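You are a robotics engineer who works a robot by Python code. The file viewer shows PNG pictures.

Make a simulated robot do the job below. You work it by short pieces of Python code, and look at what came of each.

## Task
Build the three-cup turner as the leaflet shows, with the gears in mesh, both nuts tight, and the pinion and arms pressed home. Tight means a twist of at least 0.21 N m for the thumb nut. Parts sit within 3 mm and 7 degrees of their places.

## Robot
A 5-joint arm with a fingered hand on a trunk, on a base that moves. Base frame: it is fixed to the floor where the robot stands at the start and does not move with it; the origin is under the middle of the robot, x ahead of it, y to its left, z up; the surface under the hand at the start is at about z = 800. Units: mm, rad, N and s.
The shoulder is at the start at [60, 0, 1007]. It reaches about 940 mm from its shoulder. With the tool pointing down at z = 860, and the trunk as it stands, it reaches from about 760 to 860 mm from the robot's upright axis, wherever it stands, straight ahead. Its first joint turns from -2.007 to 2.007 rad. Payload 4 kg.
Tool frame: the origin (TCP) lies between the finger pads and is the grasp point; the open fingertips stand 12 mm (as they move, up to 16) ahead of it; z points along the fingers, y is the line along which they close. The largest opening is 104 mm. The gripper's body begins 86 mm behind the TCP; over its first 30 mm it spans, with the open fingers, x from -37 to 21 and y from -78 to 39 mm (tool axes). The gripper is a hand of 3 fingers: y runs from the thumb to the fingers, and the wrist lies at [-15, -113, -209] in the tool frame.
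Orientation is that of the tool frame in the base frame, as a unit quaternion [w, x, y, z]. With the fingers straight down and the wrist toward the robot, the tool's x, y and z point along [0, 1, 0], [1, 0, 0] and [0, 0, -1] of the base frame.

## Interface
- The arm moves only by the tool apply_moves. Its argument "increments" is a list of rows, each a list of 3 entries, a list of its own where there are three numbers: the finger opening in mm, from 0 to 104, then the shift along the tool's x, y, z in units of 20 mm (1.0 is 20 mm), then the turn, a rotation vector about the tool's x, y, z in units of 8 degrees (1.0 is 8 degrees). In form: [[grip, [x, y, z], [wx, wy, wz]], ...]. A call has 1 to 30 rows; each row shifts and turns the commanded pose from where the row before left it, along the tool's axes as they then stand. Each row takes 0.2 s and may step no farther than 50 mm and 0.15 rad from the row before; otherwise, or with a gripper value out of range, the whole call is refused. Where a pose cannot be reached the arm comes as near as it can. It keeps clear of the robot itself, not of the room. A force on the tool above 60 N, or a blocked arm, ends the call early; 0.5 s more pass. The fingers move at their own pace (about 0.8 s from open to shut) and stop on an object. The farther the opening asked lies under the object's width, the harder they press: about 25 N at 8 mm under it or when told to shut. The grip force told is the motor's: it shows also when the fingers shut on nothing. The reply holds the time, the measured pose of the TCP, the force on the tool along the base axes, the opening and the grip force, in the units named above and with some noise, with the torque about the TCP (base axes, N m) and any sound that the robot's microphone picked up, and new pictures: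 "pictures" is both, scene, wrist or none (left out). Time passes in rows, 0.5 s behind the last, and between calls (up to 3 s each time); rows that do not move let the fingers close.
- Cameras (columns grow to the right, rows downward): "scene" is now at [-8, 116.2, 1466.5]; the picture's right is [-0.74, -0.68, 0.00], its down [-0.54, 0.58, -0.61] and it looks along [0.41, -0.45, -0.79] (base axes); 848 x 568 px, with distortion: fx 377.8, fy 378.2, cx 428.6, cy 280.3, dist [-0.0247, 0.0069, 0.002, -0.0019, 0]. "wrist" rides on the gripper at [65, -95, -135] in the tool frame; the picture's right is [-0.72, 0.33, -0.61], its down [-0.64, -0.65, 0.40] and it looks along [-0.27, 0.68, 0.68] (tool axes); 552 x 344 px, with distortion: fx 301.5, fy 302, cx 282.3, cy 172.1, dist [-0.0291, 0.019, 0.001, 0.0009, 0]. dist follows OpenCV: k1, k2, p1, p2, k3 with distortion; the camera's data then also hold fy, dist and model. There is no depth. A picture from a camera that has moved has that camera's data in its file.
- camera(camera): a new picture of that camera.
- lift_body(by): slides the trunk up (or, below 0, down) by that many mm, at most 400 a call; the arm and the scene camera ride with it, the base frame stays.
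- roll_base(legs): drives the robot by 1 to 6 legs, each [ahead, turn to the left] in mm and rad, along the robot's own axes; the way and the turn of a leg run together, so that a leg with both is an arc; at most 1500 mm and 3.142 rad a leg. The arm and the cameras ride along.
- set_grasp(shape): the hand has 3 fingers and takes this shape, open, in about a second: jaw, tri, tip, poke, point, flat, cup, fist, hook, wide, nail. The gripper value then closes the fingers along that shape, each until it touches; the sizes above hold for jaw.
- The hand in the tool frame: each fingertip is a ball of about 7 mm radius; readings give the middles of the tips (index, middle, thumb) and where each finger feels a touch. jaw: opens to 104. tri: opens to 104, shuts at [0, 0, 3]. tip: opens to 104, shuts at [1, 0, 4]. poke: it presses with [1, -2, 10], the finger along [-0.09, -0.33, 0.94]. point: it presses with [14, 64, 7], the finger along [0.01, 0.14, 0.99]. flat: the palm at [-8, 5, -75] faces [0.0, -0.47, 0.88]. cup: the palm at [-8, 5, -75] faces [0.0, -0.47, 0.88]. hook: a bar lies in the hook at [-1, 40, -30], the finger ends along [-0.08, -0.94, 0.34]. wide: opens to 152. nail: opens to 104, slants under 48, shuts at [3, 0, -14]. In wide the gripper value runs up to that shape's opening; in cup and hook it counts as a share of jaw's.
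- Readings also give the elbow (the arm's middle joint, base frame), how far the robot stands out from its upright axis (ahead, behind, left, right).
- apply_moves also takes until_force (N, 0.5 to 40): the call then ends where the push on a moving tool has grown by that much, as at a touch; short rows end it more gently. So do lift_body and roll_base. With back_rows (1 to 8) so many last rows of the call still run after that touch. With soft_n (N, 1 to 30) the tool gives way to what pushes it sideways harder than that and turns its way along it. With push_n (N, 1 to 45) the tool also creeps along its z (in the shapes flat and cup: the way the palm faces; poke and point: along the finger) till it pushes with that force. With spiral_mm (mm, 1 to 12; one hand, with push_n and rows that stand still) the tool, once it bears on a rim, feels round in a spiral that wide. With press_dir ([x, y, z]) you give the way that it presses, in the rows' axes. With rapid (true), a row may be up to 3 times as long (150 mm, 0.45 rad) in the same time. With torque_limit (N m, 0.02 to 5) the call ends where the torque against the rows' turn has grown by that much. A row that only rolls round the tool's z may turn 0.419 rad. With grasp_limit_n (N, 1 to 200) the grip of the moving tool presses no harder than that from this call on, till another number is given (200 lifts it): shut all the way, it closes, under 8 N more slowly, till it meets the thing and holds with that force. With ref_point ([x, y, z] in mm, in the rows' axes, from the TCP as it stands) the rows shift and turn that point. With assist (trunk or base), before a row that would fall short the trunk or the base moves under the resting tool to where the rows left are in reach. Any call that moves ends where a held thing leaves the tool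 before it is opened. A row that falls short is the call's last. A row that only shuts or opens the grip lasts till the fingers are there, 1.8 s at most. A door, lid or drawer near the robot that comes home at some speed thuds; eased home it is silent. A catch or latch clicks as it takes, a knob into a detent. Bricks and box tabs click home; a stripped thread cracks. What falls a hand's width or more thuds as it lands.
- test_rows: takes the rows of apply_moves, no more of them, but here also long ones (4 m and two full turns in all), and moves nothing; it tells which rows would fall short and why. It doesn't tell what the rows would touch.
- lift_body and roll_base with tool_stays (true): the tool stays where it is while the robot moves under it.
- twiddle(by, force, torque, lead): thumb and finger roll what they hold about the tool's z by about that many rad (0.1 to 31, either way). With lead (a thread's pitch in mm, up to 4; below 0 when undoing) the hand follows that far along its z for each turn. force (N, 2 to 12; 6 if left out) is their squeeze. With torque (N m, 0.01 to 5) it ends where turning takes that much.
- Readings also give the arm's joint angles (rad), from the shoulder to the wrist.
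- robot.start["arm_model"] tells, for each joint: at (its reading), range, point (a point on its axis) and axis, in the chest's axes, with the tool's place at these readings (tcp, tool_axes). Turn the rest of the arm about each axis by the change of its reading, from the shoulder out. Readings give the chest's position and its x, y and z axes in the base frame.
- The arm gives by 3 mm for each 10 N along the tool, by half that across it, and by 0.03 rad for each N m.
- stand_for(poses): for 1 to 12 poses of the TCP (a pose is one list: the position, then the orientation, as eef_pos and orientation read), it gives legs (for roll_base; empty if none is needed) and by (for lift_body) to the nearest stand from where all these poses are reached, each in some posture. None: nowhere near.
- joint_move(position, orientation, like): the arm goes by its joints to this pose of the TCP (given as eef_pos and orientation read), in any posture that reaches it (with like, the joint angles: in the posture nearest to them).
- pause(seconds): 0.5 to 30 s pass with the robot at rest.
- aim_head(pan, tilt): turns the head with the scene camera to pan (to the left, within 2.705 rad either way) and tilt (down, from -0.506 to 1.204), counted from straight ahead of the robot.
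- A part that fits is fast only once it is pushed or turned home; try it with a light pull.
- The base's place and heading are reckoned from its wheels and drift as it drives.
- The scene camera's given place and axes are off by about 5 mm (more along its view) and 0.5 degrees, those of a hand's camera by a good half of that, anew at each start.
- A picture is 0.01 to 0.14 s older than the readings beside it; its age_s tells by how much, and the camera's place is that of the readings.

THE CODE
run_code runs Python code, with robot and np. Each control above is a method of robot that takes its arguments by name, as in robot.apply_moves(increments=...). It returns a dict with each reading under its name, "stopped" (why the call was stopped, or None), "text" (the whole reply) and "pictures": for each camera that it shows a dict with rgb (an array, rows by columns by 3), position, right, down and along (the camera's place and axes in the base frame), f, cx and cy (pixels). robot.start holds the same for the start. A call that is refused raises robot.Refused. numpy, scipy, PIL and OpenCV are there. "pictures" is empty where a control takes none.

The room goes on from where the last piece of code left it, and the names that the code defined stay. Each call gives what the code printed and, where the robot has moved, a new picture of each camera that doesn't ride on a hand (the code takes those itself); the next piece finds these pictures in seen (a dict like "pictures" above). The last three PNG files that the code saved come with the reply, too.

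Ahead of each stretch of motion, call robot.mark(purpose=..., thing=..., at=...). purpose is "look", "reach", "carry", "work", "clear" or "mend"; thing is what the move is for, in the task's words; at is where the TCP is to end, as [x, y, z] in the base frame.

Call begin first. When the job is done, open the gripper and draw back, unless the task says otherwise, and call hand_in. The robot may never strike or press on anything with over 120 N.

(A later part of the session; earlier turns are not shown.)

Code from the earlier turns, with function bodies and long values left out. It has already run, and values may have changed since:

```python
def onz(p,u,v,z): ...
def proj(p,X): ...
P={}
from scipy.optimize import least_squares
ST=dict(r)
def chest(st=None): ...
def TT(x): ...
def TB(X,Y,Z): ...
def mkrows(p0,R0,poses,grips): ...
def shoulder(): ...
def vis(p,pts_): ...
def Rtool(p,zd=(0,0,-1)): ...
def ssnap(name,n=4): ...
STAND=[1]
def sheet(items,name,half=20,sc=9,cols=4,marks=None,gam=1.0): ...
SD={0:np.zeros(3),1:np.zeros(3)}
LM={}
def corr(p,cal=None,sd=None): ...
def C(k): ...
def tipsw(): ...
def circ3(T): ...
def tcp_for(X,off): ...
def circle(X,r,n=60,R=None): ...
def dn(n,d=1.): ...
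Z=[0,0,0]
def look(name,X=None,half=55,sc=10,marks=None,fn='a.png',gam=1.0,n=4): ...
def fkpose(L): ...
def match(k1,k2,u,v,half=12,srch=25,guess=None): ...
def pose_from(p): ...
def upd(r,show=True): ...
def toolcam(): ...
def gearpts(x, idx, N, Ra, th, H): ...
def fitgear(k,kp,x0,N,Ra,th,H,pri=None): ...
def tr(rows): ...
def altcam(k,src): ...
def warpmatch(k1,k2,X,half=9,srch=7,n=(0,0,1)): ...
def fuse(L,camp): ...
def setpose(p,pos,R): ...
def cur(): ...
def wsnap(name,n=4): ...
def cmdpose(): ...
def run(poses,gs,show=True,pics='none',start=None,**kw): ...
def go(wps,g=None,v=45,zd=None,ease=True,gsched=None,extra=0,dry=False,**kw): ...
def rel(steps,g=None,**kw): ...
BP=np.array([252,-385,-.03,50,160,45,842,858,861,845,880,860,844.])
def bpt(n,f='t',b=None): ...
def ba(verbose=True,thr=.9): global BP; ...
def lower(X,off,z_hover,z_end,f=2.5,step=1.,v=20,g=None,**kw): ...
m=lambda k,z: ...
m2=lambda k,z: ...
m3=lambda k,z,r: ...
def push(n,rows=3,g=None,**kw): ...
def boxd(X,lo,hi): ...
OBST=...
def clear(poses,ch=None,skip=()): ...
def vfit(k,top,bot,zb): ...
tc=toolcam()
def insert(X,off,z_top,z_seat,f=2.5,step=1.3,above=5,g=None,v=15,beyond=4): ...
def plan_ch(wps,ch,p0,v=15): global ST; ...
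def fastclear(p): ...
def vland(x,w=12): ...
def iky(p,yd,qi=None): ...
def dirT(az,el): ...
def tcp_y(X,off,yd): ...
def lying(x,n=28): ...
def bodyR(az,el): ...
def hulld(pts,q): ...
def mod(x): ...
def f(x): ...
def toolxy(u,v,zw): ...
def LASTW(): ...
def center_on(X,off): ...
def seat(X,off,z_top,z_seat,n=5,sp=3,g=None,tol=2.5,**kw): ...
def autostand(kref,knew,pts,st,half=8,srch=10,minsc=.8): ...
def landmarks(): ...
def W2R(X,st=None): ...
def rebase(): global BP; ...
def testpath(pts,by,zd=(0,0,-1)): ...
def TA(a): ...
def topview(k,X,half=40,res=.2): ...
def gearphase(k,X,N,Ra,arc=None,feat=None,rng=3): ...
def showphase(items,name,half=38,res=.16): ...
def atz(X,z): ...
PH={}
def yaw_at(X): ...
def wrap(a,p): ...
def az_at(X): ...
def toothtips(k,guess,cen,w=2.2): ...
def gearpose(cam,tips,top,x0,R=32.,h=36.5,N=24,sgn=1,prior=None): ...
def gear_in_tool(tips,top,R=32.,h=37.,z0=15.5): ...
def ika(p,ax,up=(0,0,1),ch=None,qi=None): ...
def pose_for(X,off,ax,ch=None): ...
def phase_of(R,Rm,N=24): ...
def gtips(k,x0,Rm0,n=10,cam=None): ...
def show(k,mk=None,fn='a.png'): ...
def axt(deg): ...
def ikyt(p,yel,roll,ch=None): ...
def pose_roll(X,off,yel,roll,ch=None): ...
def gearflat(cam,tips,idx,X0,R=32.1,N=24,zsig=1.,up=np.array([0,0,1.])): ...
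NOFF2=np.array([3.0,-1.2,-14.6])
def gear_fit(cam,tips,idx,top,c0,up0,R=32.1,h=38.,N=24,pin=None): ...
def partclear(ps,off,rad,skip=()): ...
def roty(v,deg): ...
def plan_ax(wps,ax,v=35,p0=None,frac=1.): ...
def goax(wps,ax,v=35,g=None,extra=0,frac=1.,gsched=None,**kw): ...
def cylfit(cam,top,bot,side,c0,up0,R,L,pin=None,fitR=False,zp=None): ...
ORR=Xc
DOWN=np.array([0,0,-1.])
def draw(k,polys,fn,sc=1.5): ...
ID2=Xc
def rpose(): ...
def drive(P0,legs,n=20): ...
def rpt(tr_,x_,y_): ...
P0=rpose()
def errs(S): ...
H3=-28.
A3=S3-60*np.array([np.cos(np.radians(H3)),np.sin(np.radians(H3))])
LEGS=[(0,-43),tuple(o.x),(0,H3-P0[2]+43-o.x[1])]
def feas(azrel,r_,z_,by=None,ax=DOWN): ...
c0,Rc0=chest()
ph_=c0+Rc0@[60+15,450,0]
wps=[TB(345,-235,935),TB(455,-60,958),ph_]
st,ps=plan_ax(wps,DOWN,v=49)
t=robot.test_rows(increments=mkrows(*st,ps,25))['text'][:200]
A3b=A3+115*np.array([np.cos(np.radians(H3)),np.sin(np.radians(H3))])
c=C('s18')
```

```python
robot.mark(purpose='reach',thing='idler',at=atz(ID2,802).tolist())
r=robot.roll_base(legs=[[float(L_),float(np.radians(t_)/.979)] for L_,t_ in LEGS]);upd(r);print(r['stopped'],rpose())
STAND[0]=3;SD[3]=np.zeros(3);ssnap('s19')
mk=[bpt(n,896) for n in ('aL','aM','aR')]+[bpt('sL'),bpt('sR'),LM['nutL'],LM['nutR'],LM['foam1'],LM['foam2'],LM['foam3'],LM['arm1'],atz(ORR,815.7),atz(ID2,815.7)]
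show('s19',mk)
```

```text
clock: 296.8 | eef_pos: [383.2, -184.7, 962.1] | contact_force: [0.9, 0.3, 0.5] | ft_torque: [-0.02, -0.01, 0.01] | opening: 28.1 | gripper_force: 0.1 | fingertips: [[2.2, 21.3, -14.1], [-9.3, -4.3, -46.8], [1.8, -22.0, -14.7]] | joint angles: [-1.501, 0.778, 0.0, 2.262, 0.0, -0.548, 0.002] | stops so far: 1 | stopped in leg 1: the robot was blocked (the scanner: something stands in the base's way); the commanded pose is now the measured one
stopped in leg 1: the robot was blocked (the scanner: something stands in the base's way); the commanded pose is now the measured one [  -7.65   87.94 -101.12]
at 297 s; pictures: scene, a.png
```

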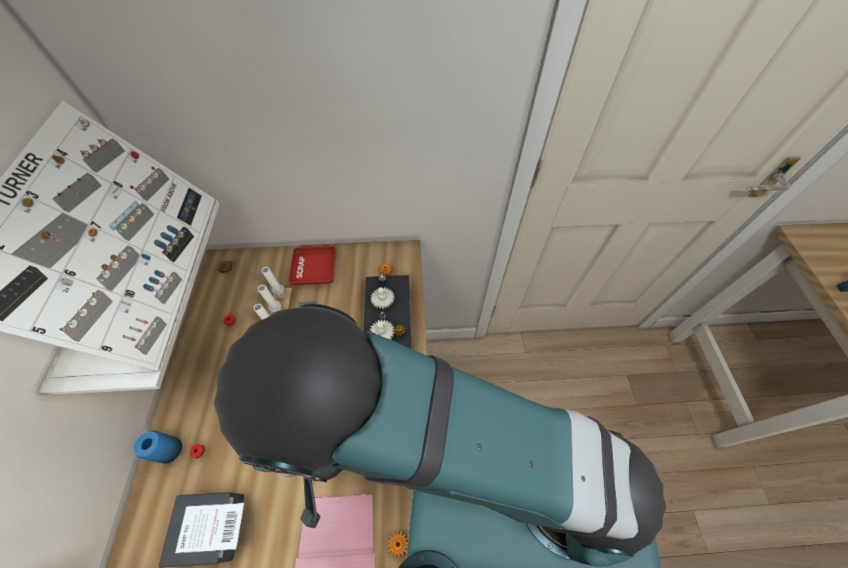

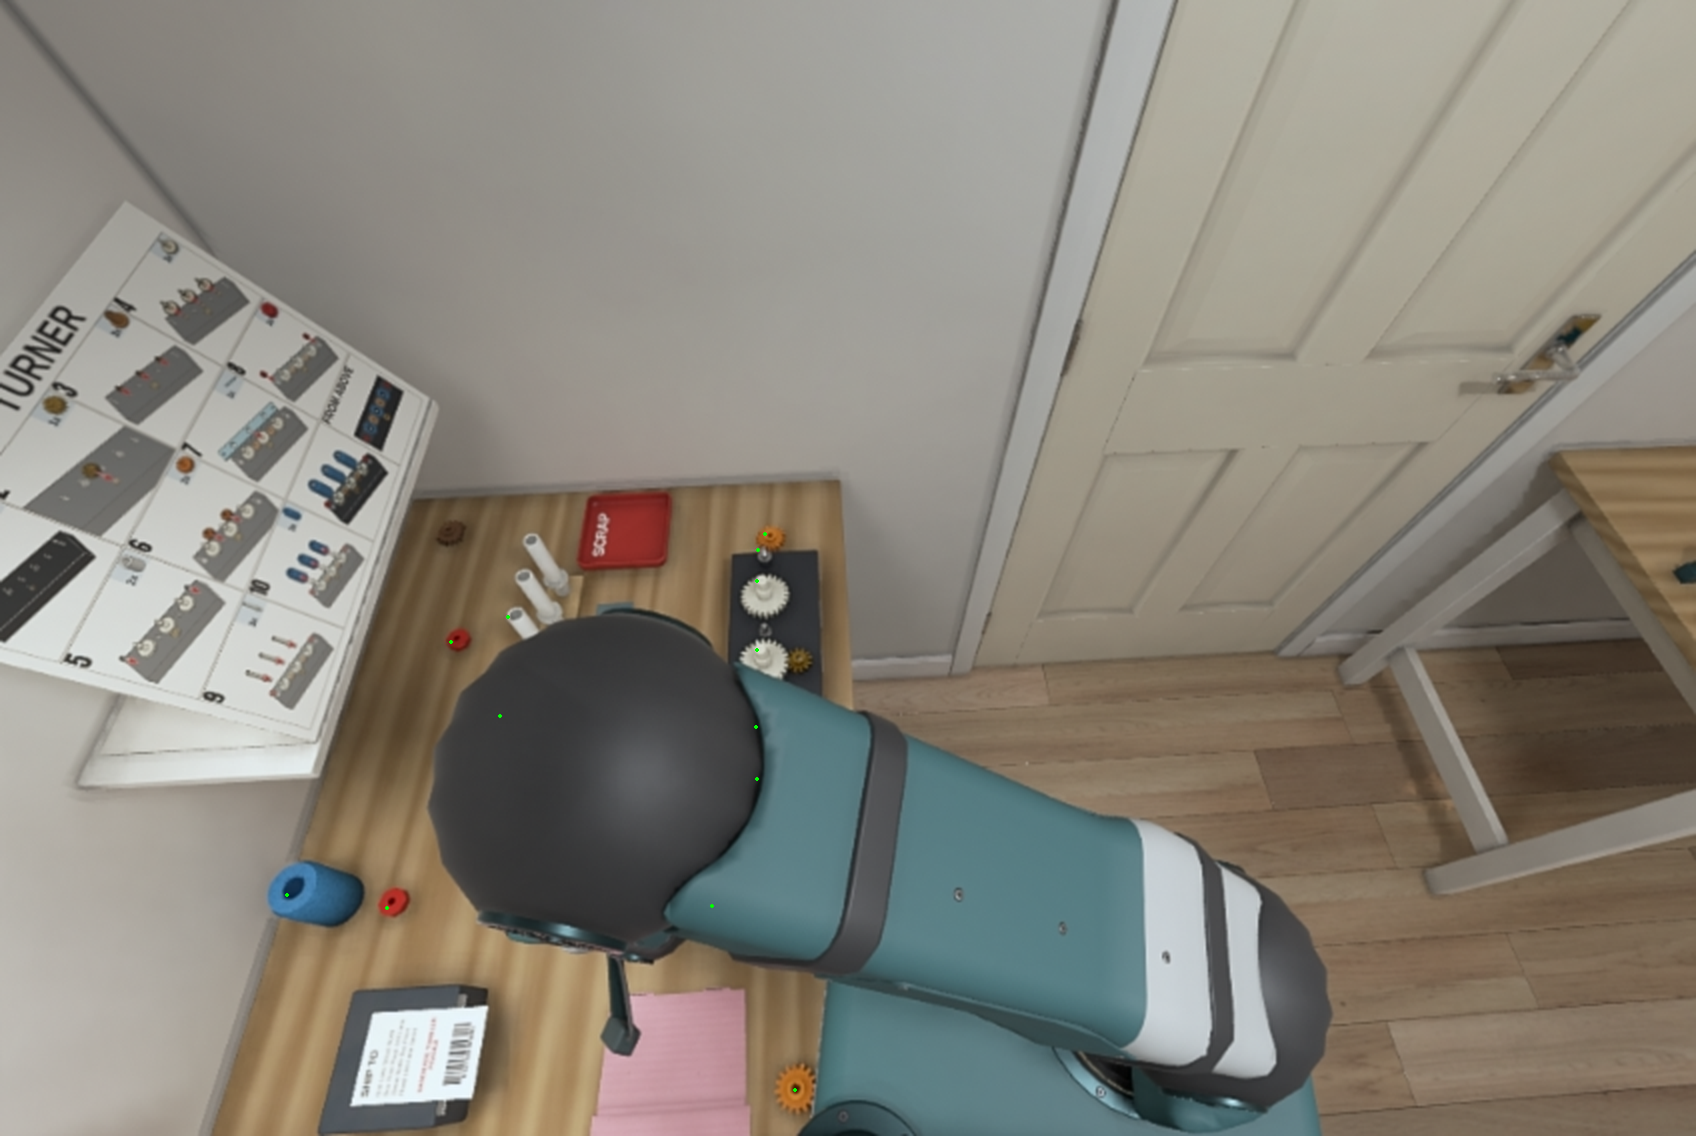

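```python
P1=rpose();P1[2]=P0[2]+(P1[2]-P0[2])*.979;print(P1)
o=least_squares(lambda x:drive(P1,[(70,0),(x[0],x[1])])[-1,:2]-A3,[370,-30]);LEGS=[(70,0),tuple(o.x),(0,H3-P1[2]-o.x[1])];print(LEGS)
tr_=drive(P1,LEGS);print(tr_[-1],'column X',rpt(tr_,-175,108)[::5,0].round(),'hand',rpt(tr_,60+15,505).min(0),rpt(tr_,60+15,505).max(0))
```

```text
[  -7.65   87.94 -100.25]
[(70, 0), (np.float64(370.136916716468), np.float64(-32.46754624443087)), (0, np.float64(104.7175167755974))]
[-182.98 -307.83  -28.  ] column X [ 129.  126.  123.  120.  118.  112.   91.   55.    9.  -43. -124. -216.] hand [ 120.33 -705.52] [475.32 102.85]
at 297 s; pictures: none, as the robot has not moved
```

```python
from scipy.optimize import minimize
def legs_of(x): return [(x[0],x[1]),(x[2],x[3]),(x[4],0),(0,H3-P1[2]-x[1]-x[3])]
def cost(x):
    tr_=drive(P1,legs_of(x),12);return 30*np.sum((tr_[-1,:2]-A3)**2)+50*np.sum(np.clip(rpt(tr_[2:],-175,108)[:,0]-127,0,None)**2)-rpt(tr_,75,505)[:,1].min()*3
o=minimize(cost,[130,-5,150,-22,160],method='Nelder-Mead',options=dict(maxiter=4000,xatol=.05,fatol=.05));LEGS=legs_of(o.x);print(np.round(LEGS,1))
tr_=drive(P1,LEGS);print(tr_[-1],'column X',rpt(tr_,-175,108)[::5,0].round(),'hand',rpt(tr_,75,505).min(0),rpt(tr_,75,505).max(0))
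```

```text
[[140.9  -6.3]
 [ 33.1 -13. ]
 [262.7   0. ]
 [  0.   91.6]]
[-182.91 -307.82  -28.  ] column X [ 129.  127.  123.  118.  114.  119.  123.  125.  121.   88.   56.   23.  -11.  -69. -144. -226.] hand [ 120.39 -622.27] [473.75 102.86]
at 297 s; pictures: none, as the robot has not moved
```

```python
o=least_squares(lambda x:drive(P1,legs_of([130,-5.5,70,x[0],x[1]]))[-1,:2]-A3,[-14,230]);LEGS=legs_of([130,-5.5,70,*o.x]);print(np.round(LEGS,1))
tr_=drive(P1,LEGS);print(rpt(tr_,-175,108)[:,0].max(),rpt(tr_,75,505)[:,1].min())
r=robot.roll_base(legs=[[float(L_),float(np.radians(t_)/.979)] for L_,t_ in LEGS]);upd(r);print(r['stopped'],rpose())
ssnap('s20');show('s20',mk)
```

```text
[[130.   -5.5]
 [ 70.  -14.4]
 [236.9   0. ]
 [  0.   92.1]]
129.3224783433934 -626.1664567604939
clock: 304.2 | eef_pos: [81.3, 51.5, 962.2] | contact_force: [0.5, -0.4, -0.1] | ft_torque: [0.01, 0.0, -0.02] | opening: 28.1 | gripper_force: 0.1 | fingertips: [[2.2, 21.3, -14.1], [-9.3, -4.3, -46.8], [1.8, -22.0, -14.7]] | joint angles: [-1.501, 0.778, 0.0, 2.262, 0.0, -0.545, 0.002] | stops so far: 1
None [-193.99 -307.71  -24.56]
at 304 s; pictures: scene, a.png
```

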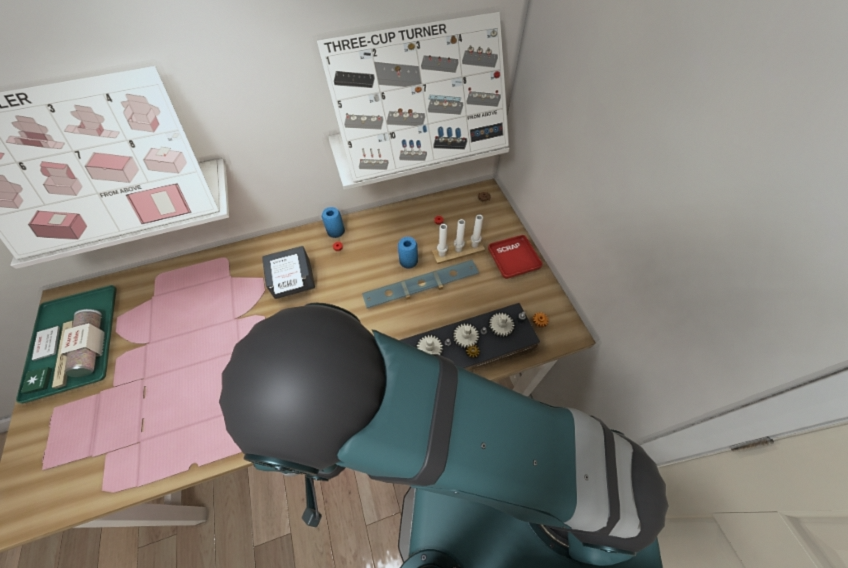

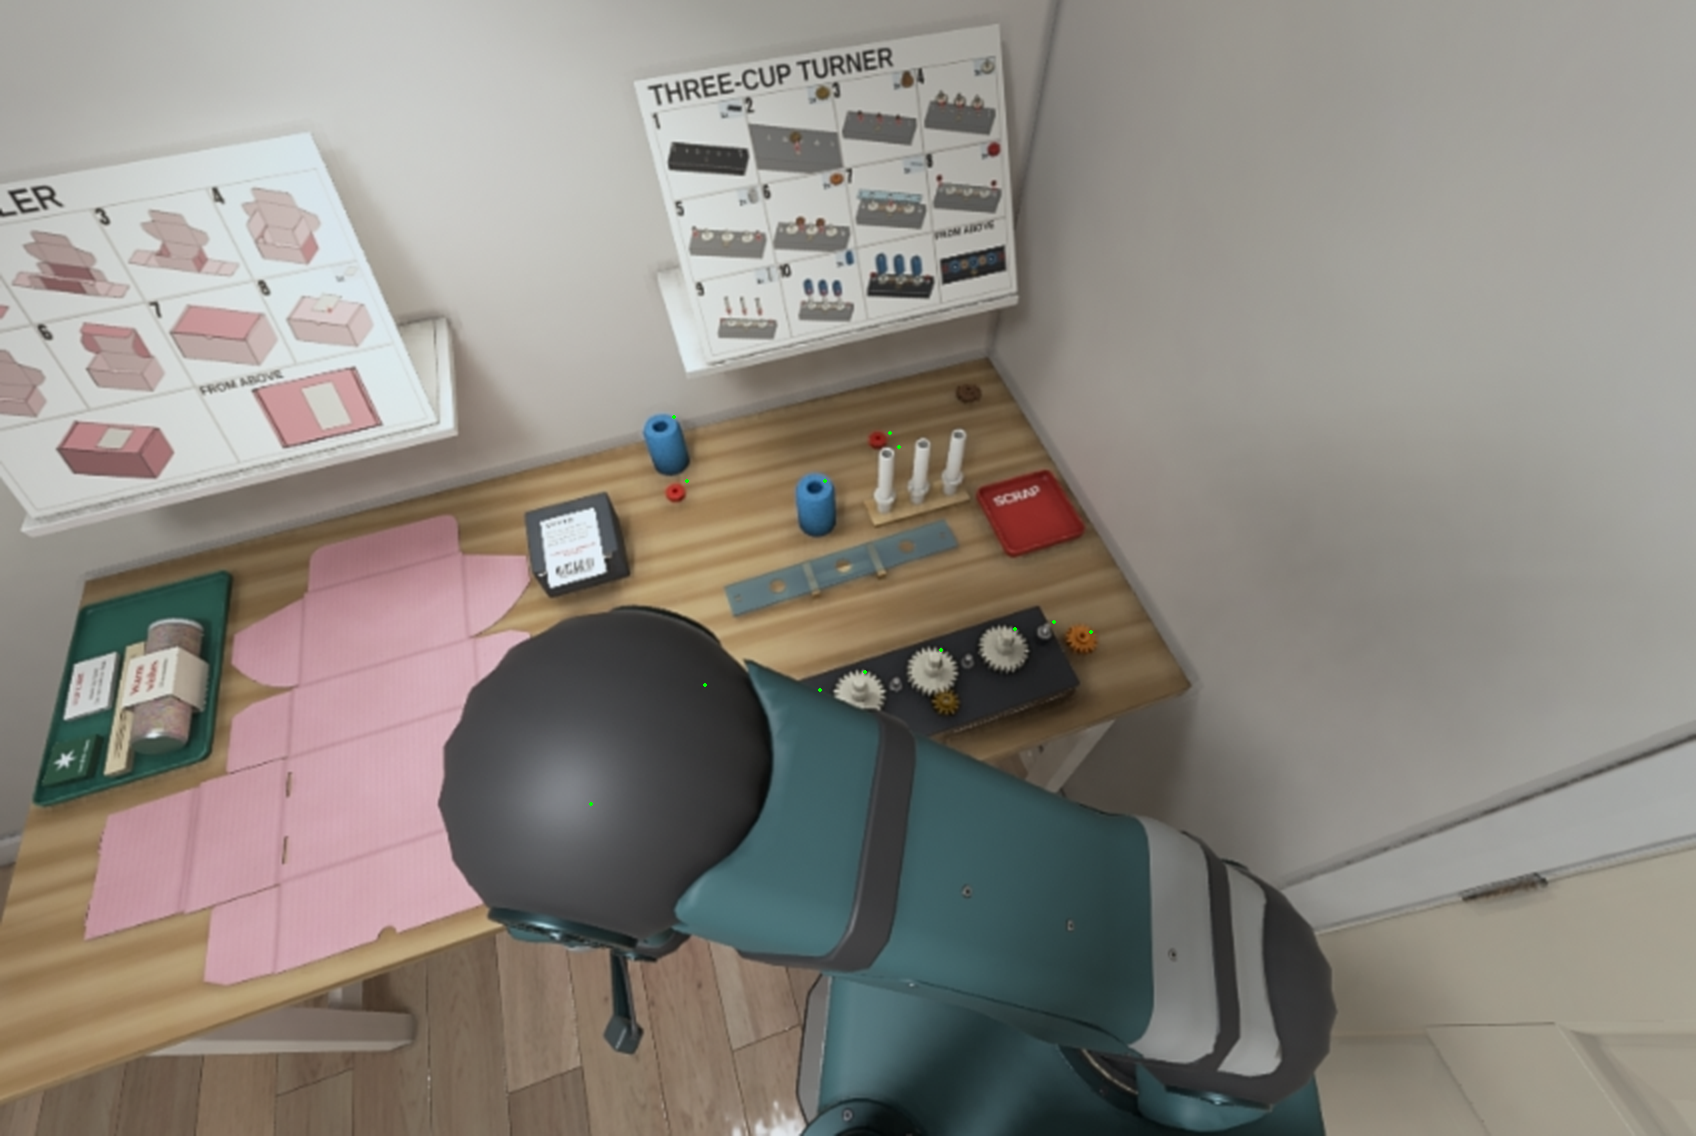

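```python
Xs=np.array([LM['nutL'],LM['nutR'],LM['foam1'],LM['foam2'],LM['arm1'],bpt('aR',896),bpt('aM',896),atz(ORR,815.7)]);uv=np.array([(675,490),(877,438),(814,486),(662,426),(886,454),(1008,637),(934,658),(1082,635)])/2-.25
o=least_squares(lambda x:(proj(corr(P['s20'],None,x),Xs)-uv).ravel(),np.zeros(3));SD[3]=o.x;print(o.x,o.fun.round(1))
c=C('s18');flat=[atz(LM['nutL'],811),atz(LM['nutR'],811),atz(ORR,812),bpt('aR',858),bpt('aM',858),bpt('m',857),onz(c,487,216,803),onz(c,445,282.5,819.5),onz(c,423.5,307.5,819.5),onz(c,467.5,257,819.5),onz(c,435,184,810),LM['foam1'],LM['foam2'],onz(c,412,328,819)]
ob=autostand('s18','s20',flat,3,half=7,srch=5,minsc=.7)
P['s19']['stand']=-5
```

```text
[ 11.01 -12.11 -19.98] [-0.2  0.   0.6  0.  -0.3  1.  -0.8 -0.   0.8 -0.6 -0.5 -1.  -0.3 -0.   0.7  0.5]
stand 3 [ 13.33  -9.27 -24.09] n 12 res [-0.6 -0.   0.1 -0.   0.   0.3  0.3  0.2  0.  -0.1 -0.7 -0.6 -0.8  0.1 -0.4 -0.8 -0.9 -0.2  0.2  0.1  0.5  0.2 -1.9 -0.5]
at 304 s; pictures: none, as the robot has not moved
```

```python
def rebase2():
    global ID2,ORR
    sd=SD[STAND[0]].copy();f=rebase();ID2=f(ID2);ORR=f(ORR)
    for k in PH: PH[k]-=np.degrees(sd[2]/1000)
    rep={'shelfR':(629,-400),'shelfL':(632,77),'wallB':(820,-200),'wallR':(240,-735)}
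    for k,(lo,hi) in list(OBST.items()):
        m_=np.array(rep.get(k,(np.array(lo[:2])+hi[:2])/2),float);d=TT(f(TB(*m_,0)))[:2]-m_;OBST[k]=([lo[0]+d[0],lo[1]+d[1],lo[2]],[hi[0]+d[0],hi[1]+d[1],hi[2]])
    return f
PH['need']=5.8;SD[3]=np.array([12.3,-10.5,-22.3]);f=rebase2();print(BP[:3],TT(ID2),TT(ORR),PH,TT(shoulder()),rpose())
def yaw_of(X,off=NOFF2,ax=None):
    y=TT(pose_for(X,off,DOWN if ax is None else ax)[1][:,1]);return np.degrees(np.arctan2(y[1],y[0]))
for a,nm in ((ID2,'idl2'),(ORR,'orR')):
    print(nm,yaw_of(atz(a,817)),[round(wrap(PH[nm]+yaw_of(bpt(n,866))-yaw_of(atz(a,817))-PH['need'],22.5),1) for n in ('iL','iR')])
UP=axt(-3);pg,Rg=pose_for(atz(ID2,817.5),NOFF2,UP);pa=pg+[0,0,26]
wps=[pa+TB(-50,8,55),pa];st,ps=plan_ax(wps,UP,v=45);print(len(ps),clear(ps),robot.test_rows(increments=mkrows(*st,ps,25))['text'][:100],TT(cur()[0]))
```

```text
[ 244.51 -371.57   -0.01] [215.16  89.25 810.26] [ 240.84 -601.87  805.95] {'pin': np.float64(10.152499005676228), 'g1': np.float64(-3.3026937786122184), 'g3': np.float64(-4.770233860909999), 'g2': np.float64(3.2718608179002664), 'gM': np.float64(2.3253355951544923), 'gL': np.float64(2.715879173679246), 'gR': np.float64(2.2776958831417358), 'orR': np.float64(-6.88592886142909), 'idl2': np.float64(3.504057162470293), 'need': np.float64(7.077695883141736)} [-139.42 -332.65 1305.6 ] [-193.99 -307.71  -24.56]
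idl2 48.07446666661788 [np.float64(-7.7), np.float64(0.1)]
orR -37.524367913810714 [np.float64(0.0), np.float64(7.9)]
7 {} every row is in reach
fingertips at the last pose, as now bent (base frame): [[251.0, 38.0, 842.0],  [ 64.03  71.12 962.3 ]
at 304 s; pictures: scene
```

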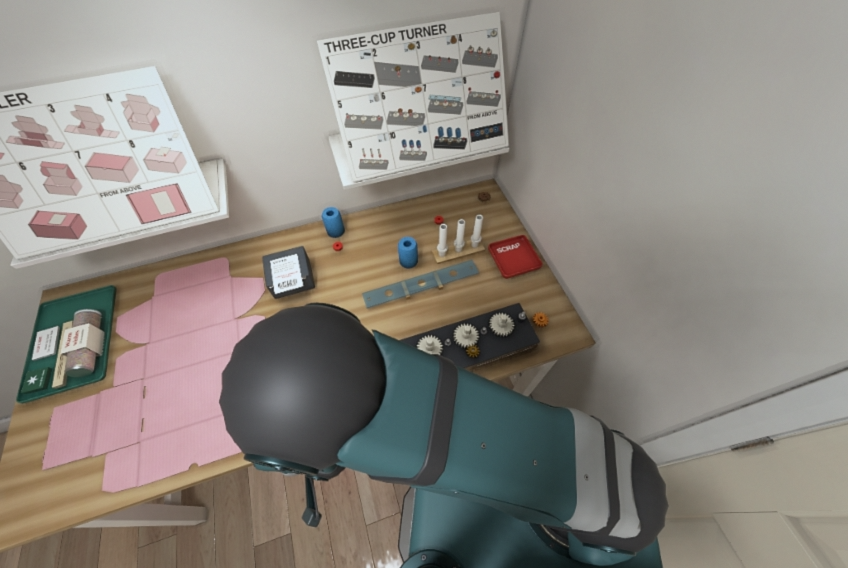

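```python
ORR=atz(ORR+TB(.2,3.3,0),809.7);ID2=atz(ID2,809.7)
UP=axt(-1);pg,Rg=pose_for(atz(ID2,817.5),NOFF2,UP);pa=pg+[0,0,24]
robot.mark(purpose='reach',thing='idler',at=pg.tolist())
r=goax([pa+TB(-45,3,55),pa],UP,v=45,g=28,extra=1)
wsnap('w99');c=C('w99');org=lambda im:im[...,0]-im[...,2]
ph,Xc,sc=gearphase('w99',ID2,16,22,arc=(30,232.5),feat=org,rng=5);print(ph,TT(Xc),sc,TT(ID2))
u,v=proj(c,atz(Xc,818))[0]
sheet([('w99',u+8,v,proj(c,np.r_[circle(atz(Xc,815.7),9,16),Xc+22*TA(np.radians(ph)+np.arange(16)*np.pi/8),tipsw()]))],'a.png',half=55,sc=9)
```

```text
clock: 306.2 | eef_pos: [232.7, 23.8, 825.1] | contact_force: [-0.1, 0.4, 0.3] | ft_torque: [-0.01, -0.04, 0.01] | opening: 28.1 | gripper_force: 0.0 | fingertips: [[2.2, 21.3, -14.1], [-9.3, -4.3, -46.8], [1.8, -22.0, -14.7]] | joint angles: [-1.269, 1.248, 0.0, 1.695, 0.0, -0.428, 0.0] | joints allow a turn about the tool's z of: [0.0, 0.0] | stops so far: 1
  at [217.31  86.05 825.63] moved [ 153.28   14.92 -136.66] vs cmd [-0.71 -1.9  -1.25] rot err [ 0.1   0.01 -0.01] 
3.5131666778673245 [214.13  89.88 809.7 ] 55.751908718686295 [215.16  89.25 809.7 ]
at 306 s; pictures: scene, a.png
```

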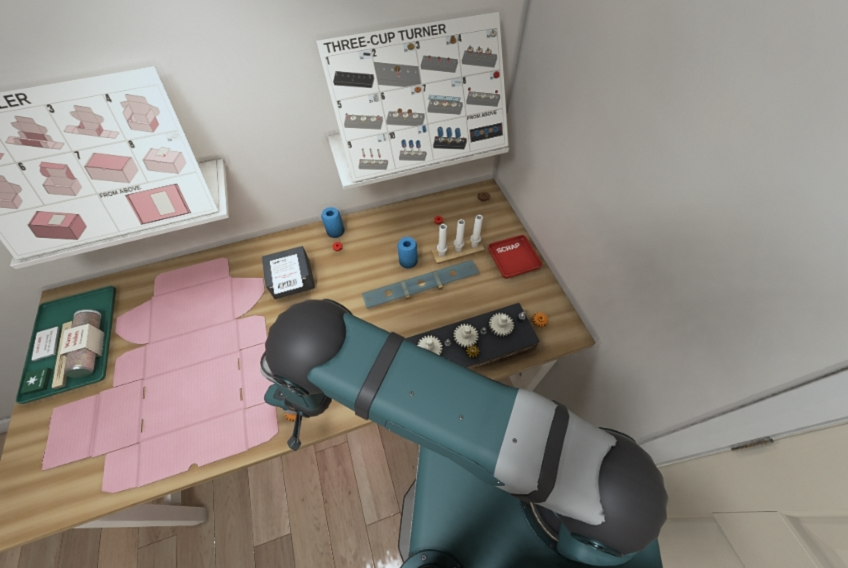

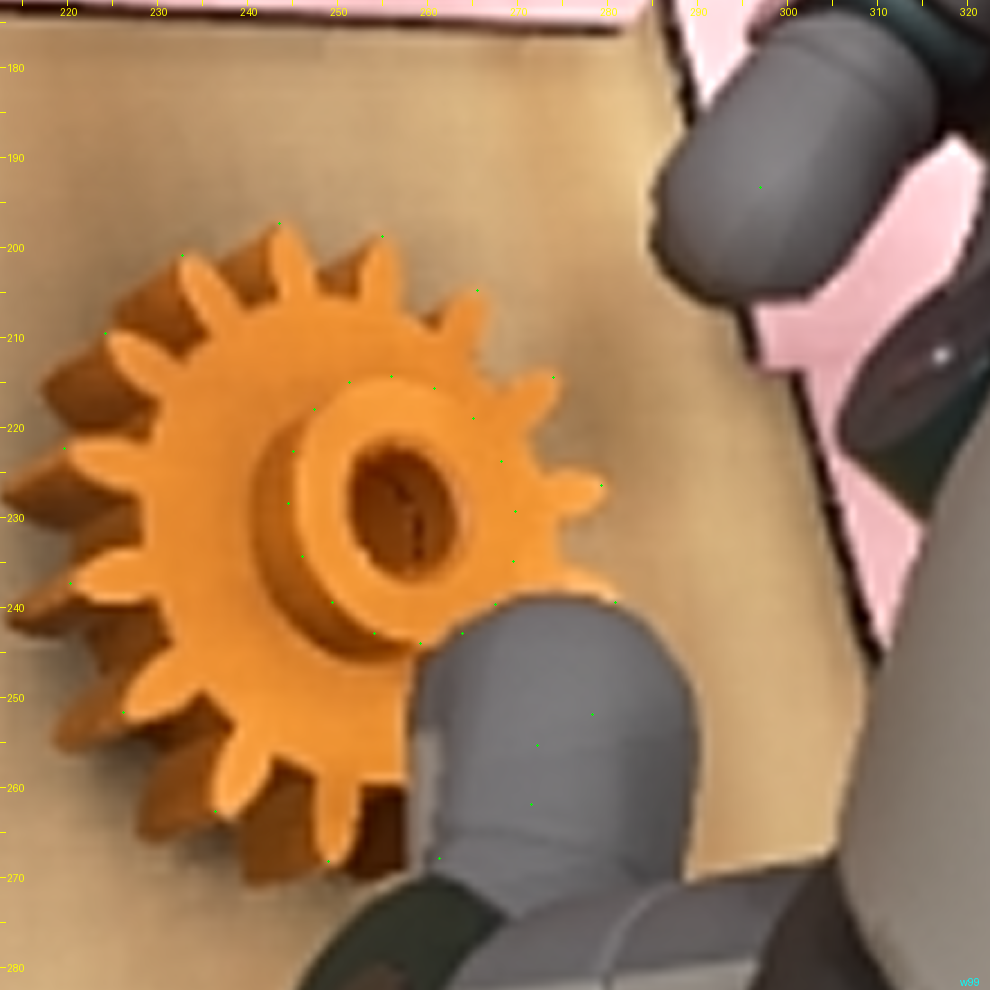

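```python
ID2=Xc;pg,Rg=pose_for(atz(ID2,817.5),NOFF2,UP);st=cmdpose()[:2]
d=pg-st[0];steps=[d*[.5,.5,0]+[0,0,-6],d*[.5,.5,0]+[0,0,-7],[0,0,d[2]+13+4]]+dn(6,1.1)
r=rel(steps,g=28,until_force=1.5);print(ST.get('touch'))
wsnap('w100');c=C('w100');ph,Xc,sc=gearphase('w100',ID2,16,22,arc=(70,205),feat=org,rng=2);p,R=cur();print(ph,TT(Xc),sc,'in tool',R.T@(Xc-p))
u,v=proj(c,atz(Xc,818))[0]
sheet([('w100',u,v,proj(c,np.r_[circle(atz(Xc,815.7),9,16),Xc+22*TA(np.radians(ph)+np.arange(16)*np.pi/8),tipsw()]))],'a.png',half=55,sc=9)
```

```text
clock: 308.6 | eef_pos: [232.6, 28.5, 803.8] | contact_force: [-0.4, -0.8, 1.5] | ft_torque: [0.0, -0.05, -0.01] | opening: 28.1 | gripper_force: 0.0 | fingertips: [[2.2, 21.3, -14.1], [-9.3, -4.3, -46.8], [1.8, -22.0, -14.7]] | touch: [[3.5, 17.4, -7.5], -, -] | joint angles: [-1.272, 1.312, 0.0, 1.639, 0.0, -0.438, 0.003] | joints allow a turn about the tool's z of: [0.0, 0.0] | stops so far: 1 | stopped in row 8: the force on the tool changed by as much as was asked; the commanded pose now lies on the row's line, as far along as the tool got
  at [216.75  88.69 804.25] moved [ -0.56   2.64 -21.38] vs cmd [-0.25  0.11  3.97] rot err [-0.01  0.11  0.07] STOP
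[[3.5, 17.4, -7.5], None, None]
3.5930967064577017 [215.    89.76 809.7 ] 50.44664002120239 in tool [ 2.03 -0.47 -5.44]
at 309 s; pictures: scene, a.png
```

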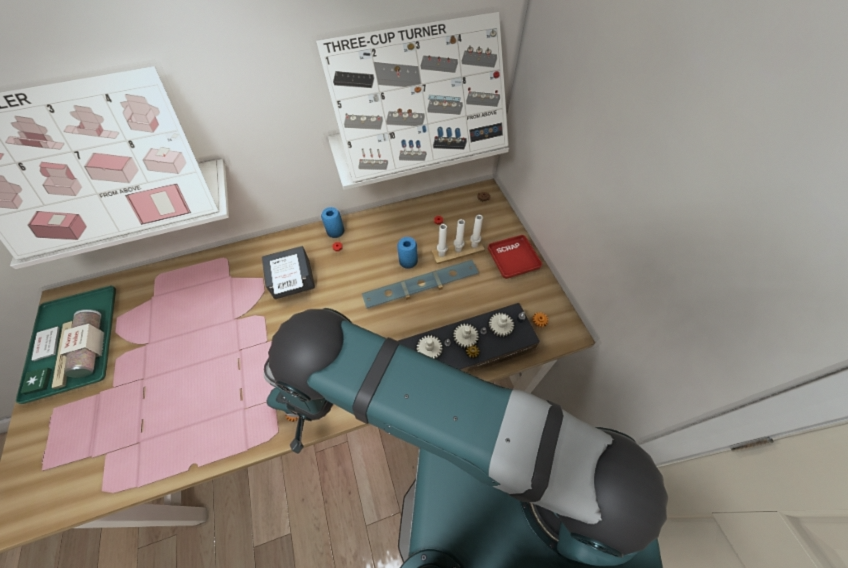

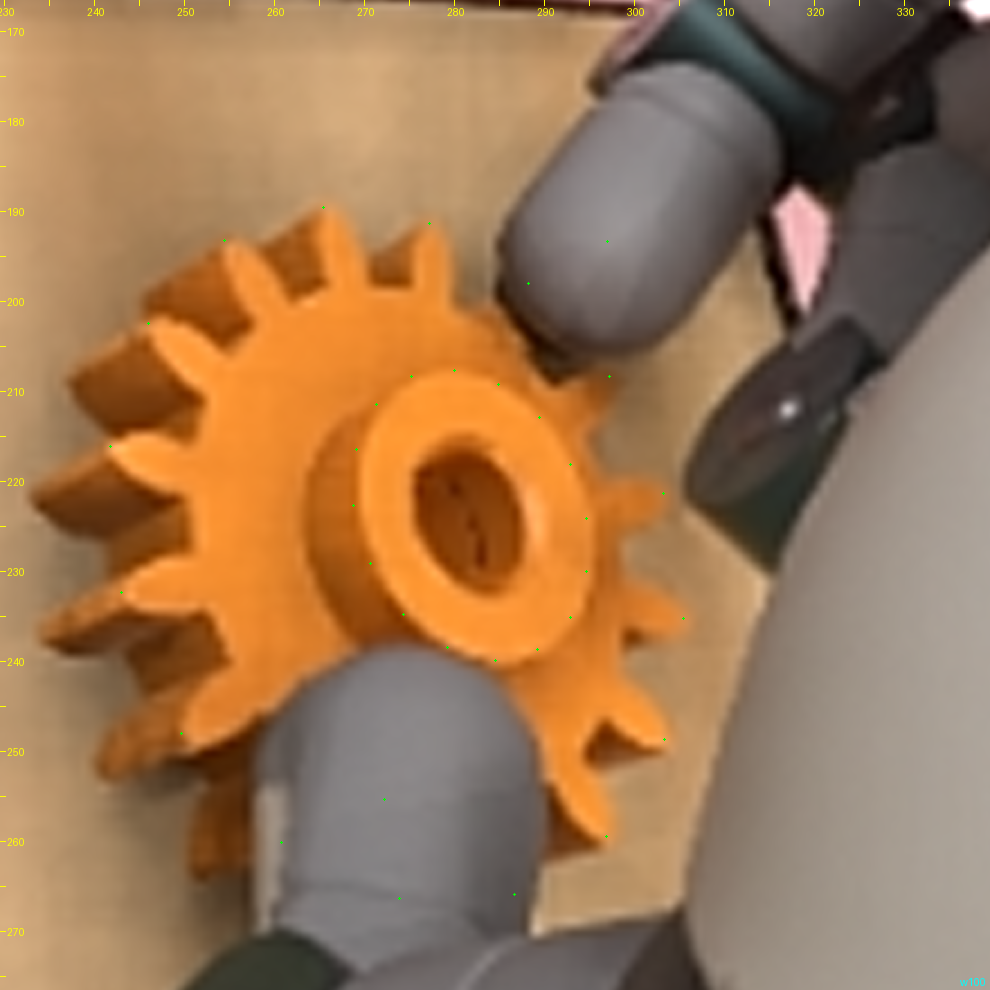

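```python
r=push(3,rows=4,g=0,grasp_limit_n=6);print(ST.get('touch'))
wsnap('w101');sheet([('w101',280,225)],'a.png',half=55,sc=7)
if ST['gripper_force']>5 and 8<ST['opening']<19:
    robot.mark(purpose='carry',thing='idler',at=bpt('iR',850).tolist())
    r=rel([[0,0,3],[0,0,6],[0,0,6],[0,0,2],Z]);print(ST.get('touch'))
    wsnap('w102');sheet([('w101',280,225),('w102',280,225)],'a.png',half=50,sc=7)
```

```text
clock: 310.5 | eef_pos: [232.6, 28.6, 803.6] | contact_force: [0.2, -1.5, 3.7] | mean force: [-0.46, -1.08, 4.68] | ft_torque: [0.05, 0.01, -0.01] | opening: 13.3 | gripper_force: 5.9 | fingertips: [[2.8, 13.2, -14.7], [-9.2, -2.6, -58.6], [2.4, -15.0, -14.6]] | touch: [[4.6, 9.3, -10.6], -, [4.0, -10.2, -11.9]] | joint angles: [-1.272, 1.312, 0.0, 1.639, 0.0, -0.438, 0.003] | joints allow a turn about the tool's z of: [0.0, 0.0] | stops so far: 1
  at [216.7   88.7  804.14] moved [-0.05  0.01 -0.11]
[[4.6, 9.3, -10.6], None, [4.0, -10.2, -11.9]]
clock: 311.6 | eef_pos: [233.4, 26.3, 819.6] | contact_force: [0.0, -0.2, 0.2] | ft_torque: [0.0, -0.02, 0.01] | opening: 12.0 | gripper_force: 6.0 | fingertips: [[3.6, 12.7, -13.8], [-8.9, -2.5, -58.6], [2.4, -15.0, -14.6]] | touch: [[2.1, 7.9, -9.0], -, [5.2, -10.4, -8.5]] | joint angles: [-1.271, 1.265, 0.0, 1.677, 0.0, -0.428, 0.002] | joints allow a turn about the tool's z of: [0.0, 0.0] | stops so far: 1
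  at [217.24  88.15 819.94] moved [ 0.54 -0.54 15.8 ] vs cmd [ 0.6  -0.26  0.73] rot err [0.07 0.02 0.07] 
[[2.1, 7.9, -9.0], None, [5.2, -10.4, -8.5]]
at 312 s; pictures: scene, a.png
```

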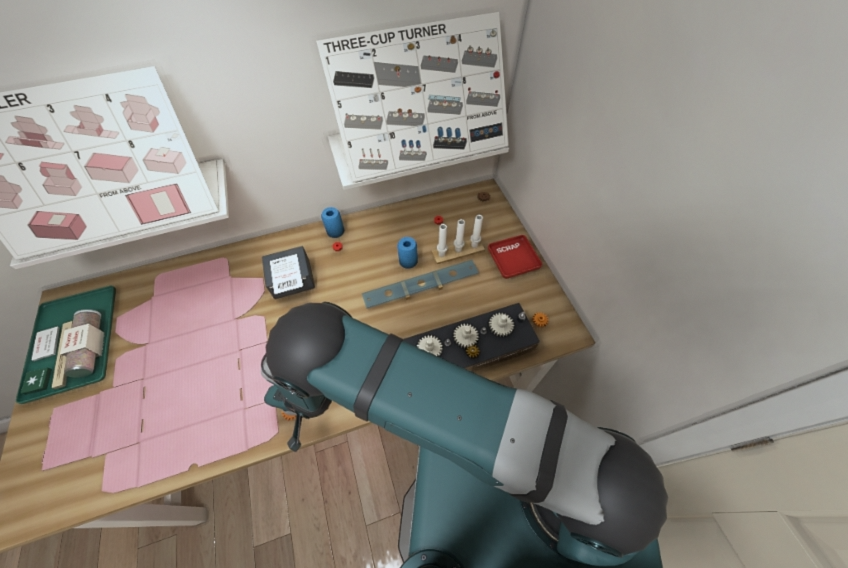

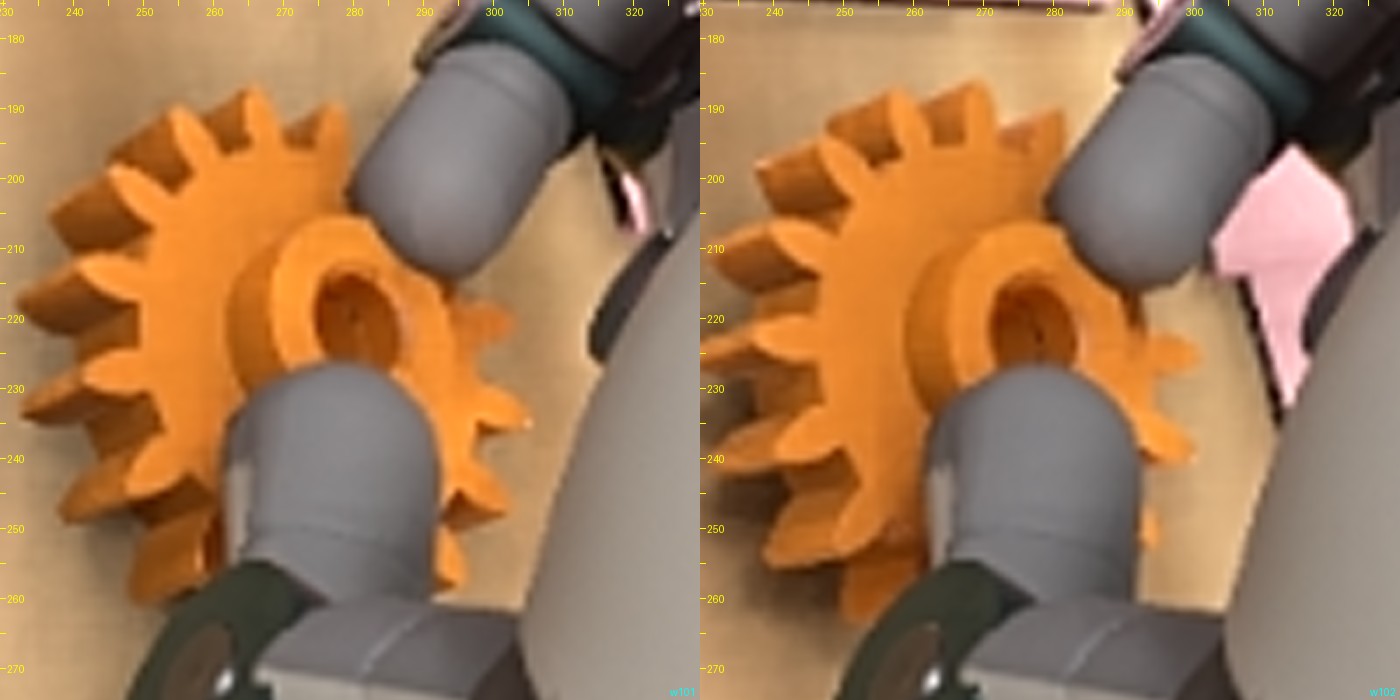

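```python
r=robot.pause(seconds=2);upd(r);wsnap('w103')
sheet([('w102',270,222),('w103',270,222)],'a.png',half=42,sc=9)
def idl_fit(k,tips,idx,top,pin=None):
    cF,Rm,e=gear_fit(tc,np.array(tips,float),idx,top,[3,-1,-5],DOWN,R=22,h=6,N=16,pin=pin);return cF,Rm,e
print(idl_fit('w101',[(277.5,189.3),(265.5,187),(254.3,190),(245.3,198.7),(241,212.7),(241.5,229),(248,245),(302.5,247.5),(305.3,235),(303,220.5)],[0,1,2,3,4,5,6,-5,-4,-3],(281,221))[0])
cF,Rm,e=idl_fit('w102',[(281,190),(268.5,186),(257,187.5),(247.3,194),(240.7,207),(237.3,224),(240.3,239.7),(248.5,253.5),(300.5,225),(300,239.5),(295,252)],[0,1,2,3,4,5,6,7,-2-1,-4,-5],(277.7,222.5));print(cF,Rm[:,2],e)
```

```text
clock: 313.6 | eef_pos: [233.5, 26.4, 819.5] | contact_force: [-1.0, -1.0, 0.7] | mean force: [-0.02, 0.04, -0.29] | ft_torque: [0.01, 0.0, -0.06] | opening: 12.0 | gripper_force: 6.3 | fingertips: [[3.6, 12.7, -13.8], [-8.9, -2.5, -58.6], [2.4, -15.0, -14.6]] | touch: [[3.6, 8.3, -8.8], -, [5.4, -10.7, -7.8]] | joint angles: [-1.271, 1.267, 0.0, 1.676, 0.0, -0.428, 0.002] | stops so far: 1
[ 3.76 -0.72 -6.83]
[ 4.52 -0.32 -4.31] [-0.08 -0.13 -0.99] 0.4319079986612078
at 314 s; pictures: scene, a.png
```

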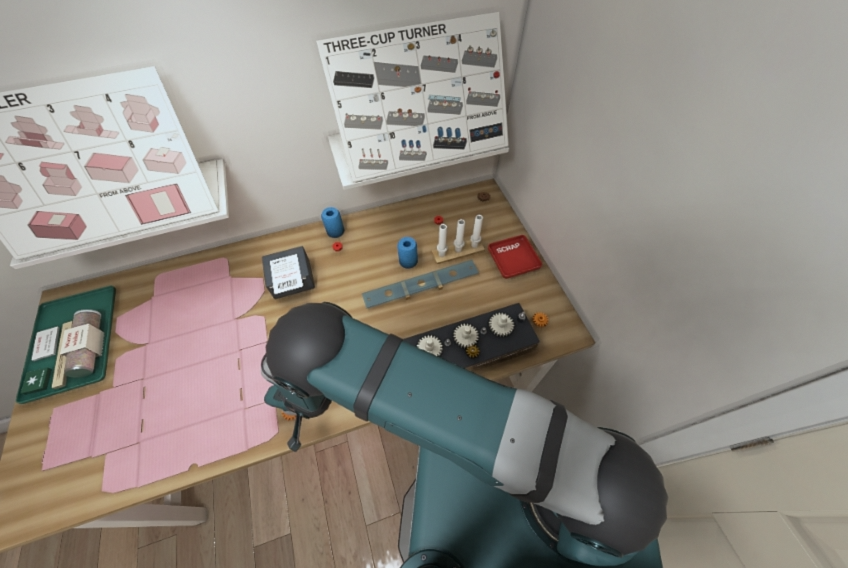

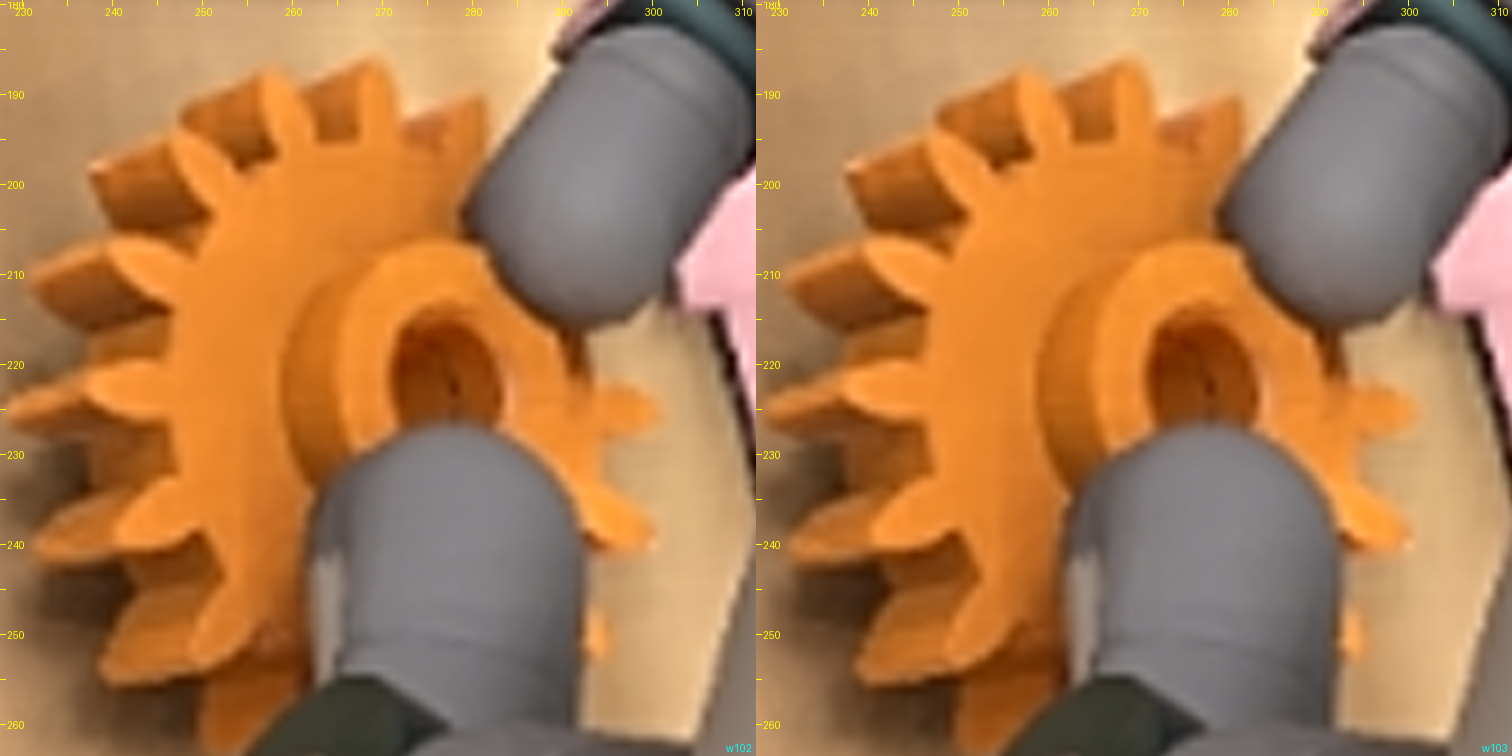

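```python
tI=[(280.8,190.2),(269,186),(257.3,187.5),(246.8,194.3),(240,206.7),(237.3,223),(240.2,239.3),(248.7,253.7),(300.8,225),(300,239.7),(295,252.5)]
for idx in ([0,1,2,3,4,5,6,7,-3,-4,-5],):
    cF,Rm,e=idl_fit('w103',tI,idx,(277.7,222.3));print(cF,Rm[:,2],np.degrees(Rm[:2,2]),e)
AX=Rm[:,2];OFF=cF-10*AX
mk=np.r_[cF+22*np.c_[np.cos(np.arange(16)*np.pi/8),np.sin(np.arange(16)*np.pi/8),np.zeros(16)]@Rm.T,OFF+22*np.c_[np.cos(np.arange(16)*np.pi/8),np.sin(np.arange(16)*np.pi/8),np.zeros(16)]@Rm.T,cF+6*AX+9*np.c_[np.cos(np.arange(16)*np.pi/8),np.sin(np.arange(16)*np.pi/8),np.zeros(16)]@Rm.T]
sheet([('w103',268,222,proj(tc,mk))],'a.png',half=42,sc=11)
for n in ('iL','iR'):
    p1,R1=pose_for(bpt(n,865),OFF,AX);print(n,wrap(phase_of(R1,Rm,16)-PH['need'],22.5),'tool-down',wrap(phase_of(Rtool(p1),Rm,16)-PH['need'],22.5))
```

```text
[ 4.68 -0.56 -4.66] [-0.07 -0.12 -0.99] [-3.86 -6.65] 0.2301858740024215
iL -10.63573912257651 tool-down 4.6491856963730385
iR -2.8166962598317546 tool-down -10.014404086674277
at 314 s; pictures: a.png
```

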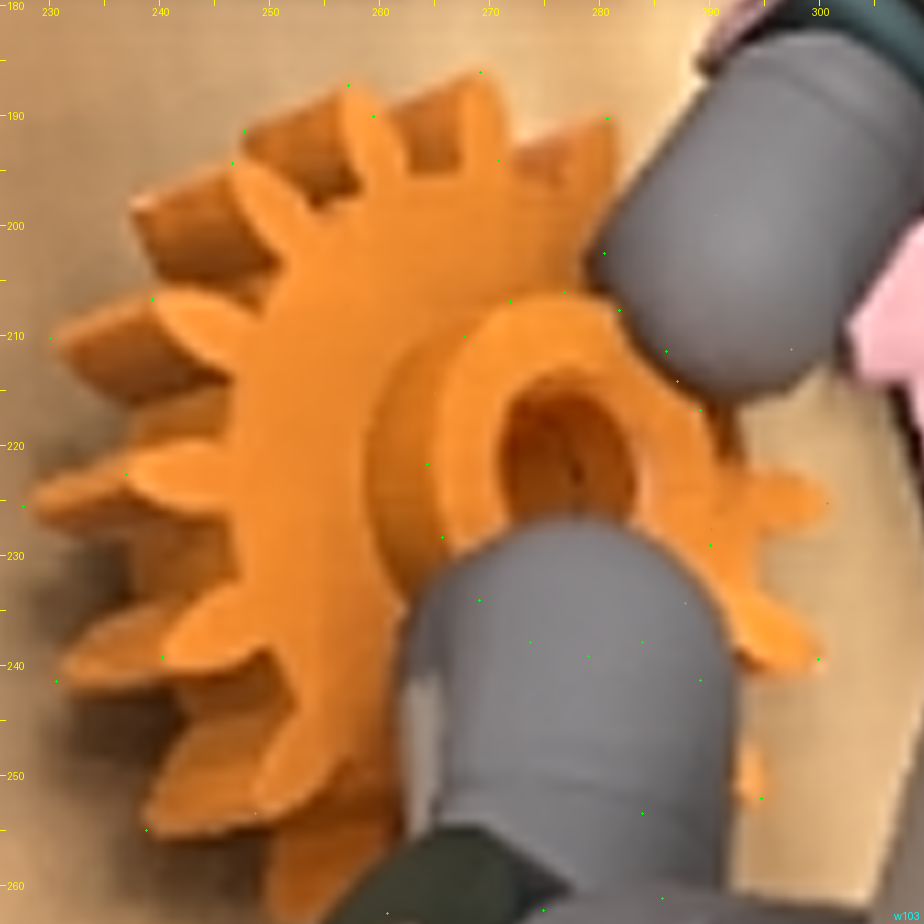

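```python
AXu=roty(AX,1.2);p1,R1=pose_for(bpt('iR',866),OFF,AXu);print(wrap(phase_of(R1,Rm,16)-PH['need'],22.5),TT(p1),TT(LM['foam3']),TT(bpt('iR')))
wps=[TB(330,35,826),TB(398,-60,836),TB(390,-240,860),TB(335,-400,880),p1+TB(25,-2,4),p1]
st,ps=plan_ax(wps,AXu,v=30,frac=.6);print(len(ps),clear(ps),partclear(ps,OFF,22));print([TT(a).round().tolist() for a,b in ps]);print(robot.test_rows(increments=mkrows(*st,ps,0))['text'][:60])
```

```text
-0.5804346791857355 [ 243.72 -426.55  871.74] [292.47 -80.4  887.  ] [ 244.25 -421.71  861.45]
26 {'foam3': (4, 6, [368.0, -11.0, 831.0]), 'plate': (32, 0, [409.0, -145.0, 847.0]), 'gM': (28, 3, [295.0, -424.0, 878.0]), 'gMh': (34, 3, [295.0, -424.0, 878.0]), 'gMd': (28, 0, [244.0, -427.0, 872.0]), 'base': (29, 0, [244.0, -427.0, 872.0]), 'gR': (31, 3, [266.0, -429.0, 875.0]), 'gRh': (30, 0, [244.0, -427.0, 872.0]), 'gRd': (23, 0, [244.0, -427.0, 872.0])} {'plate': (17, [409.0, -111.0, 837.0]), 'base': (20, [244.0, -422.0, 866.0]), 'gMd': (8, [244.0, -422.0, 866.0]), 'gRd': (8, [244.0, -422.0, 866.0]), 'gM': (22, [244.0, -422.0, 866.0]), 'gR': (21, [251.0, -423.0, 867.0]), 'gMh': (19, [244.0, -422.0, 866.0]), 'gRh': (18, [251.0, -423.0, 867.0])}
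[[230.0, 86.0, 820.0], [258.0, 78.0, 821.0], [285.0, 67.0, 823.0], [310.0, 52.0, 824.0], [332.0, 33.0, 826.0], [351.0, 12.0, 828.0], [368.0, -11.0, 831.0], [384.0, -35.0, 833.0], [398.0, -60.0, 836.0], [408.0, -87.0, 839.0], [411.0, -116.0, 843.0], [409.0, -145.0, 847.0], [405.0, -173.0, 851.0], [399.0, -201.0, 855.0], [392.0, -229.0, 859.0], [387.0, -257.0, 862.0], [382.0, -285.0, 866.0], [376.0, -313.0, 871.0], [368.0, -341.0, 875.0], [357.0, -368.0, 878.0], [342.0, -392.0, 880.0], [321.0, -411.0, 880.0], [295.0, -424.0, 878.0], [266.0, -429.0, 875.0], [251.0, -428.0, 873.0], [244.0, -427.0, 872.0]]
every row is in reach
fingertips at the last pose, as now be
at 314 s; pictures: scene
```

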